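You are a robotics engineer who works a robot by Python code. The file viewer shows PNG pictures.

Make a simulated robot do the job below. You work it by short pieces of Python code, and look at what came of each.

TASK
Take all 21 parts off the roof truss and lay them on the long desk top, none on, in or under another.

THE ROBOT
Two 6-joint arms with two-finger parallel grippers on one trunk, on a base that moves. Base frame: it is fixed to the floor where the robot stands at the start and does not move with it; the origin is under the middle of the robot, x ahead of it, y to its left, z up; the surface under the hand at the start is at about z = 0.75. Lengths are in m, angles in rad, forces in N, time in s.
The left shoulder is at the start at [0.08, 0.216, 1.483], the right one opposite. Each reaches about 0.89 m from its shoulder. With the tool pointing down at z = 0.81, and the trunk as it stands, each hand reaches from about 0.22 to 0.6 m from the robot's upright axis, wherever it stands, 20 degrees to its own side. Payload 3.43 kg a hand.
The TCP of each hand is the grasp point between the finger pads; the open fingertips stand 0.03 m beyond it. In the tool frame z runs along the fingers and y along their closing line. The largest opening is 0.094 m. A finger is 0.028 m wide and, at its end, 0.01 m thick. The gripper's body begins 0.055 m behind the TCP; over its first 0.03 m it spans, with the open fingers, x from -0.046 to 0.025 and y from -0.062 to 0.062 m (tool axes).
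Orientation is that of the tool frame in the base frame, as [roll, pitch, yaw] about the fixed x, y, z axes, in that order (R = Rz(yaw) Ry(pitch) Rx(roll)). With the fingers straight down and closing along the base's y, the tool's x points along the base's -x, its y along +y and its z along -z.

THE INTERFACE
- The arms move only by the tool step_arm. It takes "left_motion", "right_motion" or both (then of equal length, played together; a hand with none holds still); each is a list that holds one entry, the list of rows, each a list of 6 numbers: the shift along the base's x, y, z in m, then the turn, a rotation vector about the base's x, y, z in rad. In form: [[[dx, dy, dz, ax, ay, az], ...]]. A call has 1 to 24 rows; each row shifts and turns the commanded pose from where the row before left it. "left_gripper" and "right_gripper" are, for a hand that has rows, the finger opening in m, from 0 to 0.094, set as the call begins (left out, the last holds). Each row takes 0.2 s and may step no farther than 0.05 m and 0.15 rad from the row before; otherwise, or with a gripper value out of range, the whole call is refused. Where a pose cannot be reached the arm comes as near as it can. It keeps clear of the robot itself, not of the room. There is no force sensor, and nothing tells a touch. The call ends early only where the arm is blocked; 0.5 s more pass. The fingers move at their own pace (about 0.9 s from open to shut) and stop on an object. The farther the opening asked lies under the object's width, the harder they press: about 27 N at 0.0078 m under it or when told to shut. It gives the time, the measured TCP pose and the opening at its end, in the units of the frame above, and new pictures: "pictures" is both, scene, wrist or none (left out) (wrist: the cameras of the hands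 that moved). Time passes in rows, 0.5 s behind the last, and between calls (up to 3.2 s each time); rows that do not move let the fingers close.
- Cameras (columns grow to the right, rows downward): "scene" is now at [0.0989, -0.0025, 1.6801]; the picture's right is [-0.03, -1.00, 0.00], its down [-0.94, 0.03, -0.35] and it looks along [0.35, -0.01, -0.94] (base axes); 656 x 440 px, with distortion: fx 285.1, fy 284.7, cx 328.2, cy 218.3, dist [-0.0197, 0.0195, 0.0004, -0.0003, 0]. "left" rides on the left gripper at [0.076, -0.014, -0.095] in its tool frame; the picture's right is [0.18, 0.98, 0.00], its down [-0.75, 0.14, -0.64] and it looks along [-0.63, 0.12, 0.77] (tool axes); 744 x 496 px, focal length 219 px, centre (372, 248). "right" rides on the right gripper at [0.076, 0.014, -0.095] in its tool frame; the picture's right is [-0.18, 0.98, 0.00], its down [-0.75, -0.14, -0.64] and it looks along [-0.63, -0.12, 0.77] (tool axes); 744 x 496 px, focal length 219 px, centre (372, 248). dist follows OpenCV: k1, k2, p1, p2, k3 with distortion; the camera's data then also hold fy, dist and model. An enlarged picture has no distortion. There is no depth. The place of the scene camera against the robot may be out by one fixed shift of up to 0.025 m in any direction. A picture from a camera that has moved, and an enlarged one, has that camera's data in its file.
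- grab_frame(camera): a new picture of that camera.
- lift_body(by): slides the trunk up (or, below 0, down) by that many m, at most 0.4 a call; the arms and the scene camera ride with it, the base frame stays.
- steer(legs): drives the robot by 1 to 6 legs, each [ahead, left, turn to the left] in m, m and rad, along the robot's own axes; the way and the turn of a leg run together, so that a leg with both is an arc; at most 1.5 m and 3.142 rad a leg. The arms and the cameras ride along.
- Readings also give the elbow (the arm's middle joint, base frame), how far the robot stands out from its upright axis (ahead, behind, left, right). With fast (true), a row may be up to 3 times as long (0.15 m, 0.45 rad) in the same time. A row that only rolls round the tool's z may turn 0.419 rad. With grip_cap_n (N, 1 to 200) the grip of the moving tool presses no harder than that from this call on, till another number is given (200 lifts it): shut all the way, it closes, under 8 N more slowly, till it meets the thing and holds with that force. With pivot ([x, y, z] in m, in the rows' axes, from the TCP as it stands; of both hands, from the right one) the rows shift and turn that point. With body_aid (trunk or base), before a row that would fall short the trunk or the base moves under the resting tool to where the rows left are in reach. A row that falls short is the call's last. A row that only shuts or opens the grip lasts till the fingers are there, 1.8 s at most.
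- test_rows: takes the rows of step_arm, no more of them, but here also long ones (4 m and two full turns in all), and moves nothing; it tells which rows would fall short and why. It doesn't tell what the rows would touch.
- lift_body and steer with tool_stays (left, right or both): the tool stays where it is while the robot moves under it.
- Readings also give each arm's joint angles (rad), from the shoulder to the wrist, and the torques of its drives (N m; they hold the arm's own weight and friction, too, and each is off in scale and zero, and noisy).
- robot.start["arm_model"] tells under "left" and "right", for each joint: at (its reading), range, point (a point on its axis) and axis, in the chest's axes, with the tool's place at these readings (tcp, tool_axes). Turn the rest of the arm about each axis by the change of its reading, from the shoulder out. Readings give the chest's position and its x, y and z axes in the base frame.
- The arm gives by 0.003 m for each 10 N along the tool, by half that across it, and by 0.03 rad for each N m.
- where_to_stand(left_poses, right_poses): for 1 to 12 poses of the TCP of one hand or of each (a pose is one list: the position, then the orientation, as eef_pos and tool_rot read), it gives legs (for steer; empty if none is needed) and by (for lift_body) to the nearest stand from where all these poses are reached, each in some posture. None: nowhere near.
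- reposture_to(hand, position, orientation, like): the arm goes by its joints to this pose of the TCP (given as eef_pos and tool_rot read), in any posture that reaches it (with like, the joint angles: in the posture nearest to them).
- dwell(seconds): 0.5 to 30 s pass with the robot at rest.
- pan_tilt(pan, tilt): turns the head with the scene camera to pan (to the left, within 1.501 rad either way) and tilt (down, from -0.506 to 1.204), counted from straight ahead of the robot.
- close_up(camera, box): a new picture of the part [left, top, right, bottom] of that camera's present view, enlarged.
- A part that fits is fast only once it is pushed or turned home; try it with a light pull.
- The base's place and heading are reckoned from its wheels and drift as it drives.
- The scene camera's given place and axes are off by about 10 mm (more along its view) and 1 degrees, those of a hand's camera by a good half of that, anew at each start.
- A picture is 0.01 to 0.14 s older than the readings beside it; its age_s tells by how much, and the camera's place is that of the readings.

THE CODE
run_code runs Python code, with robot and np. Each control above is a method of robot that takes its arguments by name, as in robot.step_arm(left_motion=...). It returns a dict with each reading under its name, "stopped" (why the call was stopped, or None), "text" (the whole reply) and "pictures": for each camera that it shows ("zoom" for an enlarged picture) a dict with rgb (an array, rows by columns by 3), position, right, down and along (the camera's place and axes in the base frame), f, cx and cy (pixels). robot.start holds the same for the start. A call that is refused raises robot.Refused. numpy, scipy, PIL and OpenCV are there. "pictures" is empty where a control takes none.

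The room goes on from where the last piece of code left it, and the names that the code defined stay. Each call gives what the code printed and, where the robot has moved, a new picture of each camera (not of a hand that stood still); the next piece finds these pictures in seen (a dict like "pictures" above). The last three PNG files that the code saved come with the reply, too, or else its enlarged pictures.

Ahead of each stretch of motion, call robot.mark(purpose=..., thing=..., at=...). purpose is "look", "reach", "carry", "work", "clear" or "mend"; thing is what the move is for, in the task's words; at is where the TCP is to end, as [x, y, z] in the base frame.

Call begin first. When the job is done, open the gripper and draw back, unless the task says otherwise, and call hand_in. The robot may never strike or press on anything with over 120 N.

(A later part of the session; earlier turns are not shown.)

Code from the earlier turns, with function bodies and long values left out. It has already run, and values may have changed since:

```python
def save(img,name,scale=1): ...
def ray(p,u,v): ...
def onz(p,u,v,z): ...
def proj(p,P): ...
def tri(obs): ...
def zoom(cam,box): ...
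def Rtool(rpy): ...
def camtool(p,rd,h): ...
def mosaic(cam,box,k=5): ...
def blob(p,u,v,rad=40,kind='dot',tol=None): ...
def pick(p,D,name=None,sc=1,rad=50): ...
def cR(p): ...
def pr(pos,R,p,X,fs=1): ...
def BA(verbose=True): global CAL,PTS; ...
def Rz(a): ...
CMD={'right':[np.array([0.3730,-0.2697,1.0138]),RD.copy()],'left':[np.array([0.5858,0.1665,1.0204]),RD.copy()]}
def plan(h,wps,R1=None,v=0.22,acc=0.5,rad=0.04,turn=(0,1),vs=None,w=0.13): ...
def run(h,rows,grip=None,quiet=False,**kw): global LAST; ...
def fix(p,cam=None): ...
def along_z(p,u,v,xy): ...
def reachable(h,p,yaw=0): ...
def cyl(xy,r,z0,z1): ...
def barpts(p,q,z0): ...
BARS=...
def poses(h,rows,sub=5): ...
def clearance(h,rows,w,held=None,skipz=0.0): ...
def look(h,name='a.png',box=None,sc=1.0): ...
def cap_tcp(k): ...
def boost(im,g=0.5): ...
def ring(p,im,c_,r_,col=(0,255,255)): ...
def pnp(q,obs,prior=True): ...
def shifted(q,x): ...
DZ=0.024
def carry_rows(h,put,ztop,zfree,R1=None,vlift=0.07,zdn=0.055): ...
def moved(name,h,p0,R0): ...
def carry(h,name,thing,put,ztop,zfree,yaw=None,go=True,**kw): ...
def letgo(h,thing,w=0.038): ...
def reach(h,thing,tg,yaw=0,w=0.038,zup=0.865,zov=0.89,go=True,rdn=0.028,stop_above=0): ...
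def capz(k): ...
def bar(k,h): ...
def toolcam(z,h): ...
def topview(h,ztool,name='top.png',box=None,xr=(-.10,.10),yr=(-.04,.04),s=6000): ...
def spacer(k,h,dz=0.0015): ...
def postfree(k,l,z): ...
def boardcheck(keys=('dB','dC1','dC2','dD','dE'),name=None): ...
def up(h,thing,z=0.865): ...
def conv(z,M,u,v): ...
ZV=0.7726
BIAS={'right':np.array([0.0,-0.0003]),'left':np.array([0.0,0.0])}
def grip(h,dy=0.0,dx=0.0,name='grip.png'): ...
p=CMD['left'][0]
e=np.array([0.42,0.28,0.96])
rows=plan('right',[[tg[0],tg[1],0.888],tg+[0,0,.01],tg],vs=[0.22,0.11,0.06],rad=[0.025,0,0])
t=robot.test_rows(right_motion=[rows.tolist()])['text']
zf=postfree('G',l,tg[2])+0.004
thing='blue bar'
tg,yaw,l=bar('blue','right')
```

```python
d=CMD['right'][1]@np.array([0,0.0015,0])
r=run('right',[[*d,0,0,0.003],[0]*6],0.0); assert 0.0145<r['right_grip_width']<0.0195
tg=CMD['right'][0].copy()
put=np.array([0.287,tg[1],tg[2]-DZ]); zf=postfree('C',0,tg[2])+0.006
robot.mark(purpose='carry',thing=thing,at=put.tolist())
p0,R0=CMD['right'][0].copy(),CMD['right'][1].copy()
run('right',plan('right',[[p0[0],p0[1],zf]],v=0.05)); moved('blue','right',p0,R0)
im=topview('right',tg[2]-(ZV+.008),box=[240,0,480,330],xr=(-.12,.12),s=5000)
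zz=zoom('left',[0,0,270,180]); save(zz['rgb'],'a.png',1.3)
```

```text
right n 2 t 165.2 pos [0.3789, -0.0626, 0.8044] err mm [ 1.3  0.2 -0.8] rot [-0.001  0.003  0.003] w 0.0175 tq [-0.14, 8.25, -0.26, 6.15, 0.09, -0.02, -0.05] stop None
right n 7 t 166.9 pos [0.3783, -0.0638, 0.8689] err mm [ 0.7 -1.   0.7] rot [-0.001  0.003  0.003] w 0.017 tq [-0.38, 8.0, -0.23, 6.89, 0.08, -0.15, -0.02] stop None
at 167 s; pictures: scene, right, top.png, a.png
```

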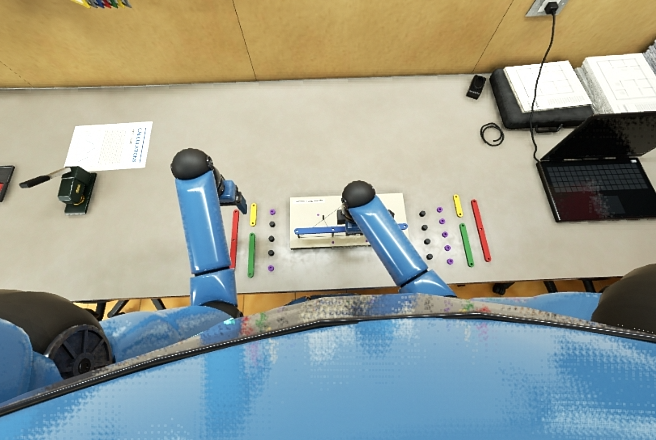

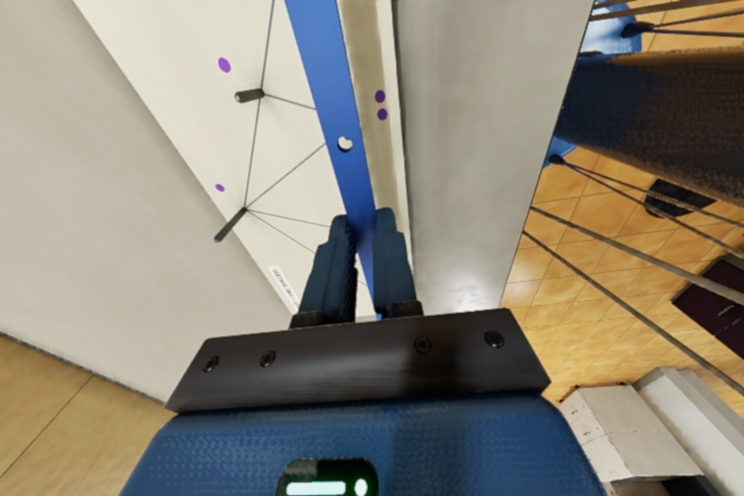

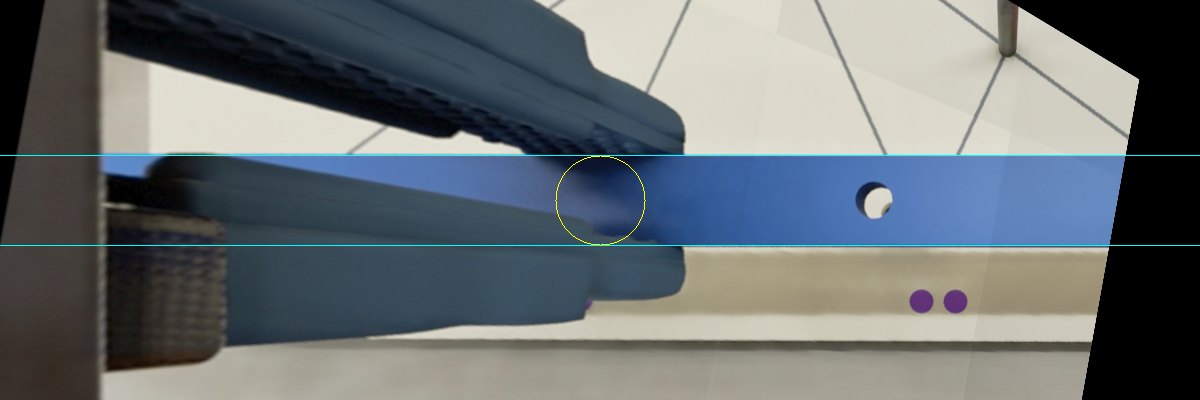

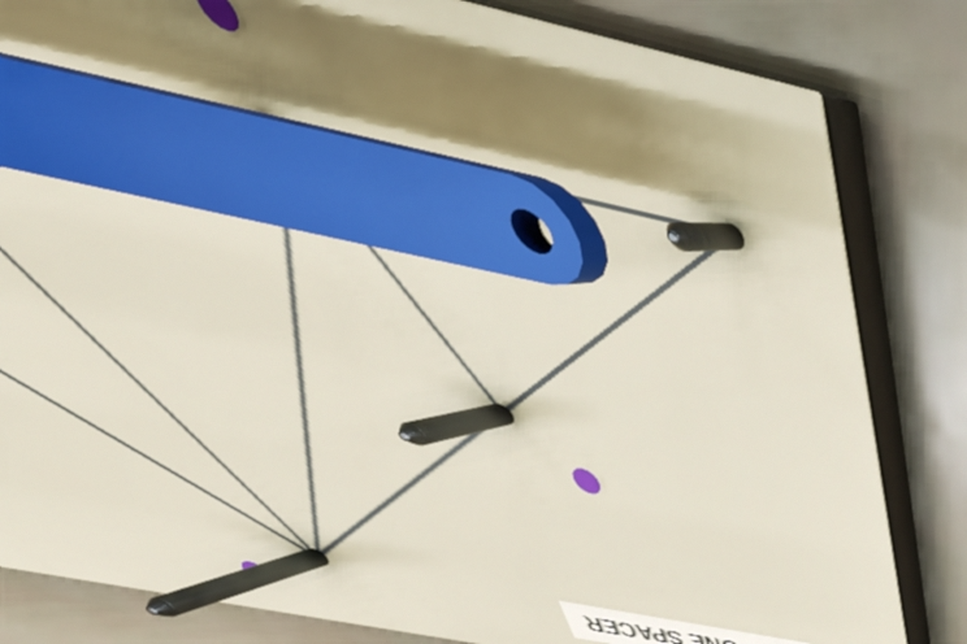

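```python
p=CMD['right'][0].copy()
rows=plan('right',[[put[0],put[1],p[2]+0.004],put+[0,0,.012],put],vs=[0.16,0.13,0.04],rad=[0.04,0,0])
print(len(rows),clearance('right',rows,0.018,'blue')); t=robot.test_rows(right_motion=[rows.tolist()])['text']; assert 'every row' in t,t
p0,R0=CMD['right'][0].copy(),CMD['right'][1].copy()
run('right',rows); moved('blue','right',p0,R0)
letgo('right',thing)
```

```text
8 {'hand': [('board', np.float64(30.0)), ('postB', np.float64(36.9)), ('postC', np.float64(41.3)), ('postE', np.float64(85.7))], 'held': [('postC', np.float64(11.1)), ('postB', np.float64(19.1)), ('postD', np.float64(27.1)), ('postA', np.float64(35.1))]}
right n 8 t 168.8 pos [0.2885, -0.0627, 0.7823] err mm [1.5 0.1 1.1] rot [-0.001  0.003  0.003] w 0.017 tq [-0.36, 4.16, -0.18, 6.67, 0.06, -0.15, -0.02] stop None
right n 1 t 169.6 pos [0.2886, -0.0627, 0.7821] err mm [1.6 0.1 0.9] rot [-0.001  0.003  0.003] w 0.038 tq [-0.34, 4.36, -0.25, 6.38, 0.08, -0.07, -0.03] stop None
at 170 s; pictures: scene, right, rel.png
```

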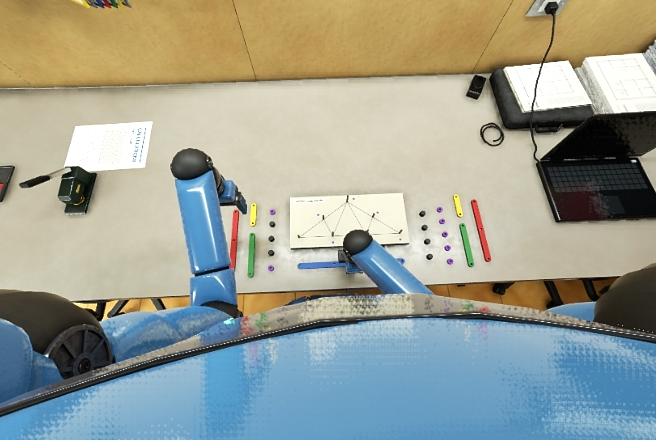

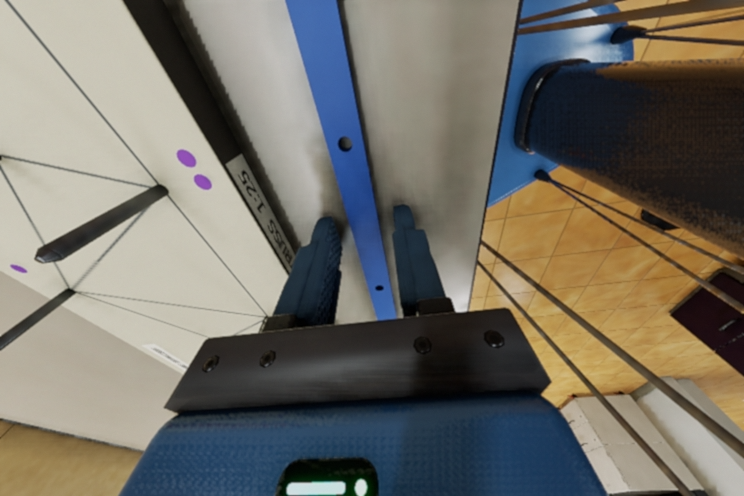

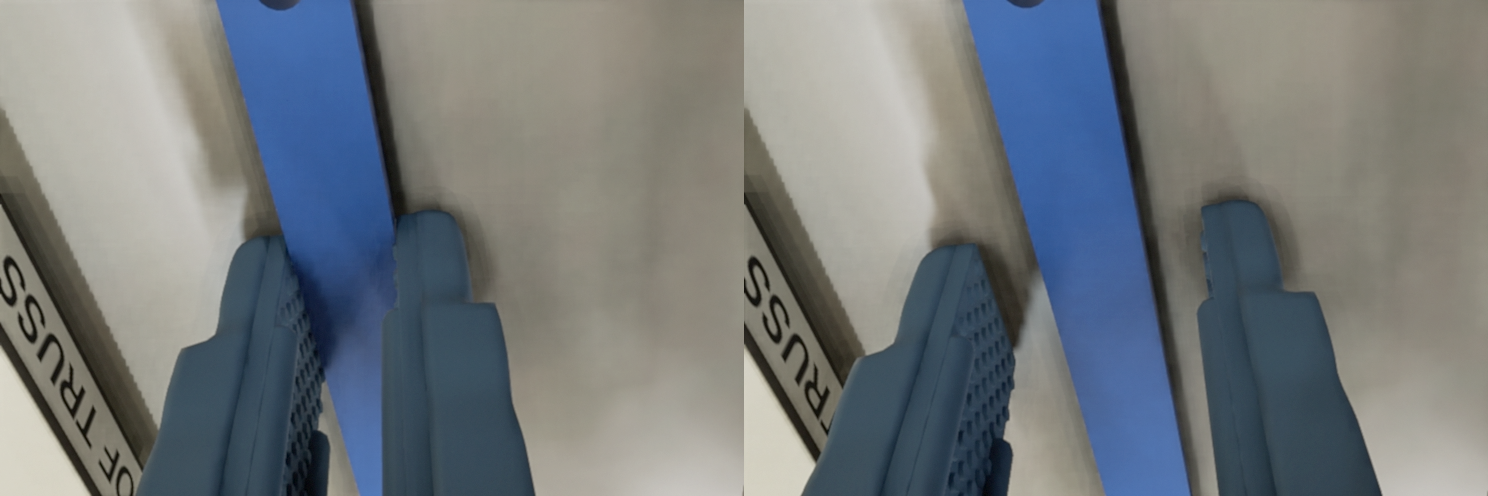

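```python
p=CMD['right'][0]; e=np.array([0.36,-0.2,0.97])
rows=plan('right',[[p[0],p[1],0.89],e],vs=[0.2,0.22],rad=[0.04,0]); print(clearance('right',rows,0.06))
t=robot.test_rows(right_motion=[rows.tolist()])['text']; assert 'every row' in t,t
robot.mark(purpose='clear',thing=thing,at=e.tolist()); run('right',rows,0.06)
MF=mosaic('scene',[205,175,510,290],5); save(MF['rgb'],'a.png')
M=boardcheck(keys=('dB','dC1','dC2','dE'))
zl=zoom('left',[230,0,500,215]); save(zl['rgb'],'b.png')
```

```text
{'hand': [('board', np.float64(9.0)), ('blue', np.float64(18.0)), ('postB', np.float64(38.1)), ('postC', np.float64(43.3))]}
right n 10 t 172.1 pos [0.3596, -0.2017, 0.9718] err mm [-0.4 -1.7  1.8] rot [0.001 0.003 0.003] w 0.0601 tq [-0.79, 5.31, -0.24, 6.55, -0.02, -0.12, 0.01] stop None
{'dB': [-0.3, 0.5], 'dC1': [-0.1, 0.5], 'dC2': [-0.0, 0.5], 'dE': [-0.2, 0.4]} mm
at 172 s; pictures: scene, right, a.png, b.png
```

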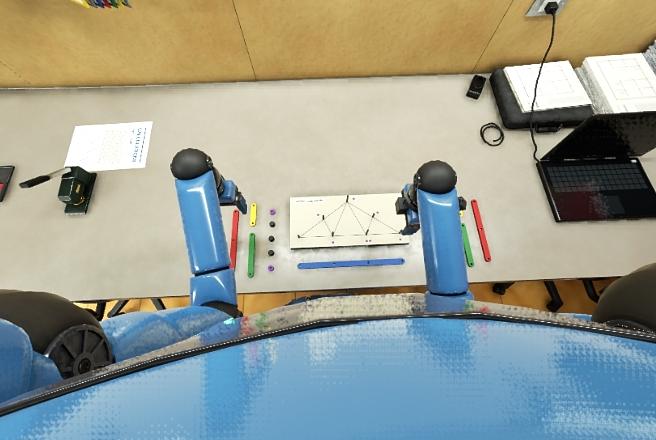

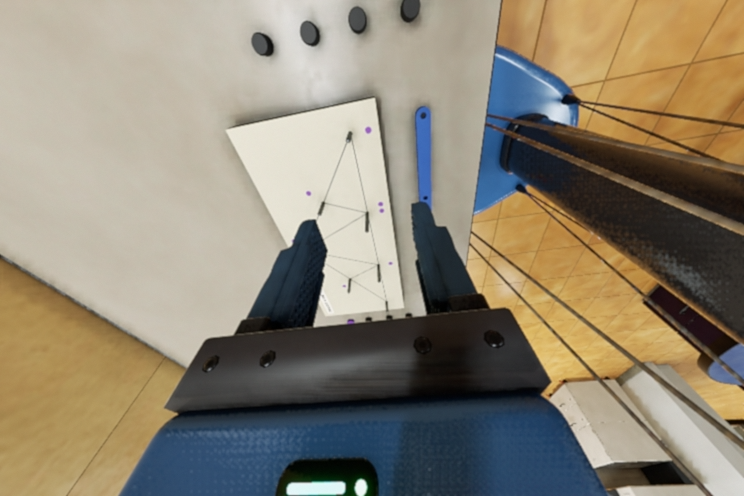

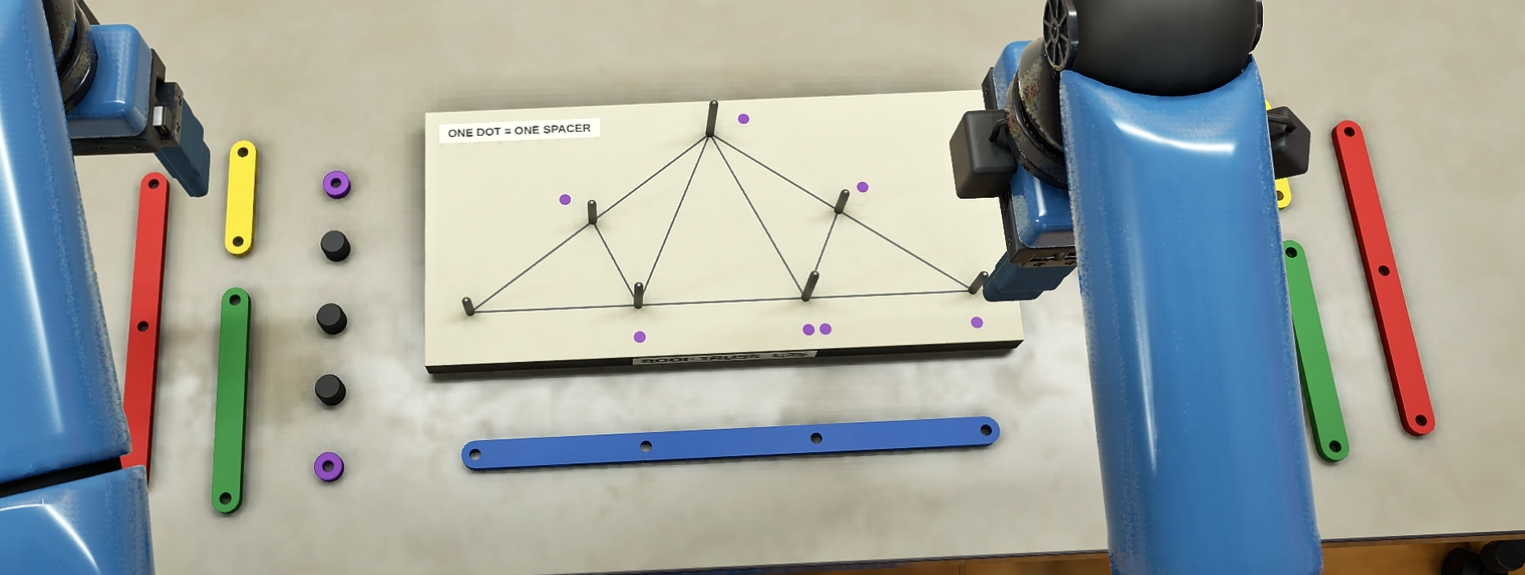

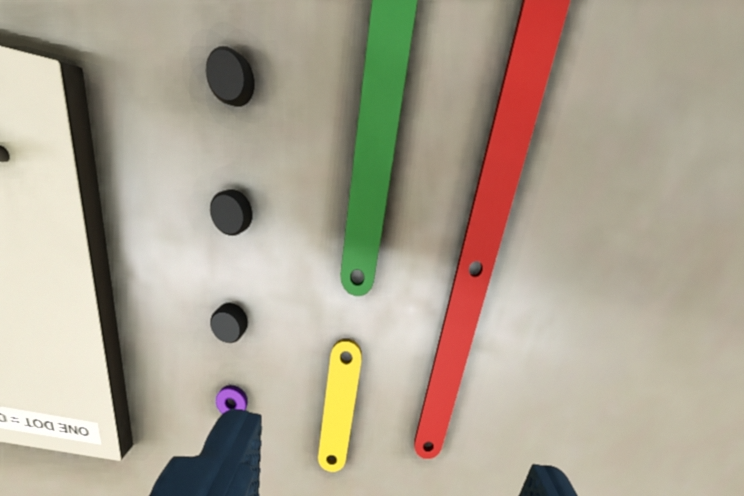

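Request:
hand_in()

```text
Handed in.
```

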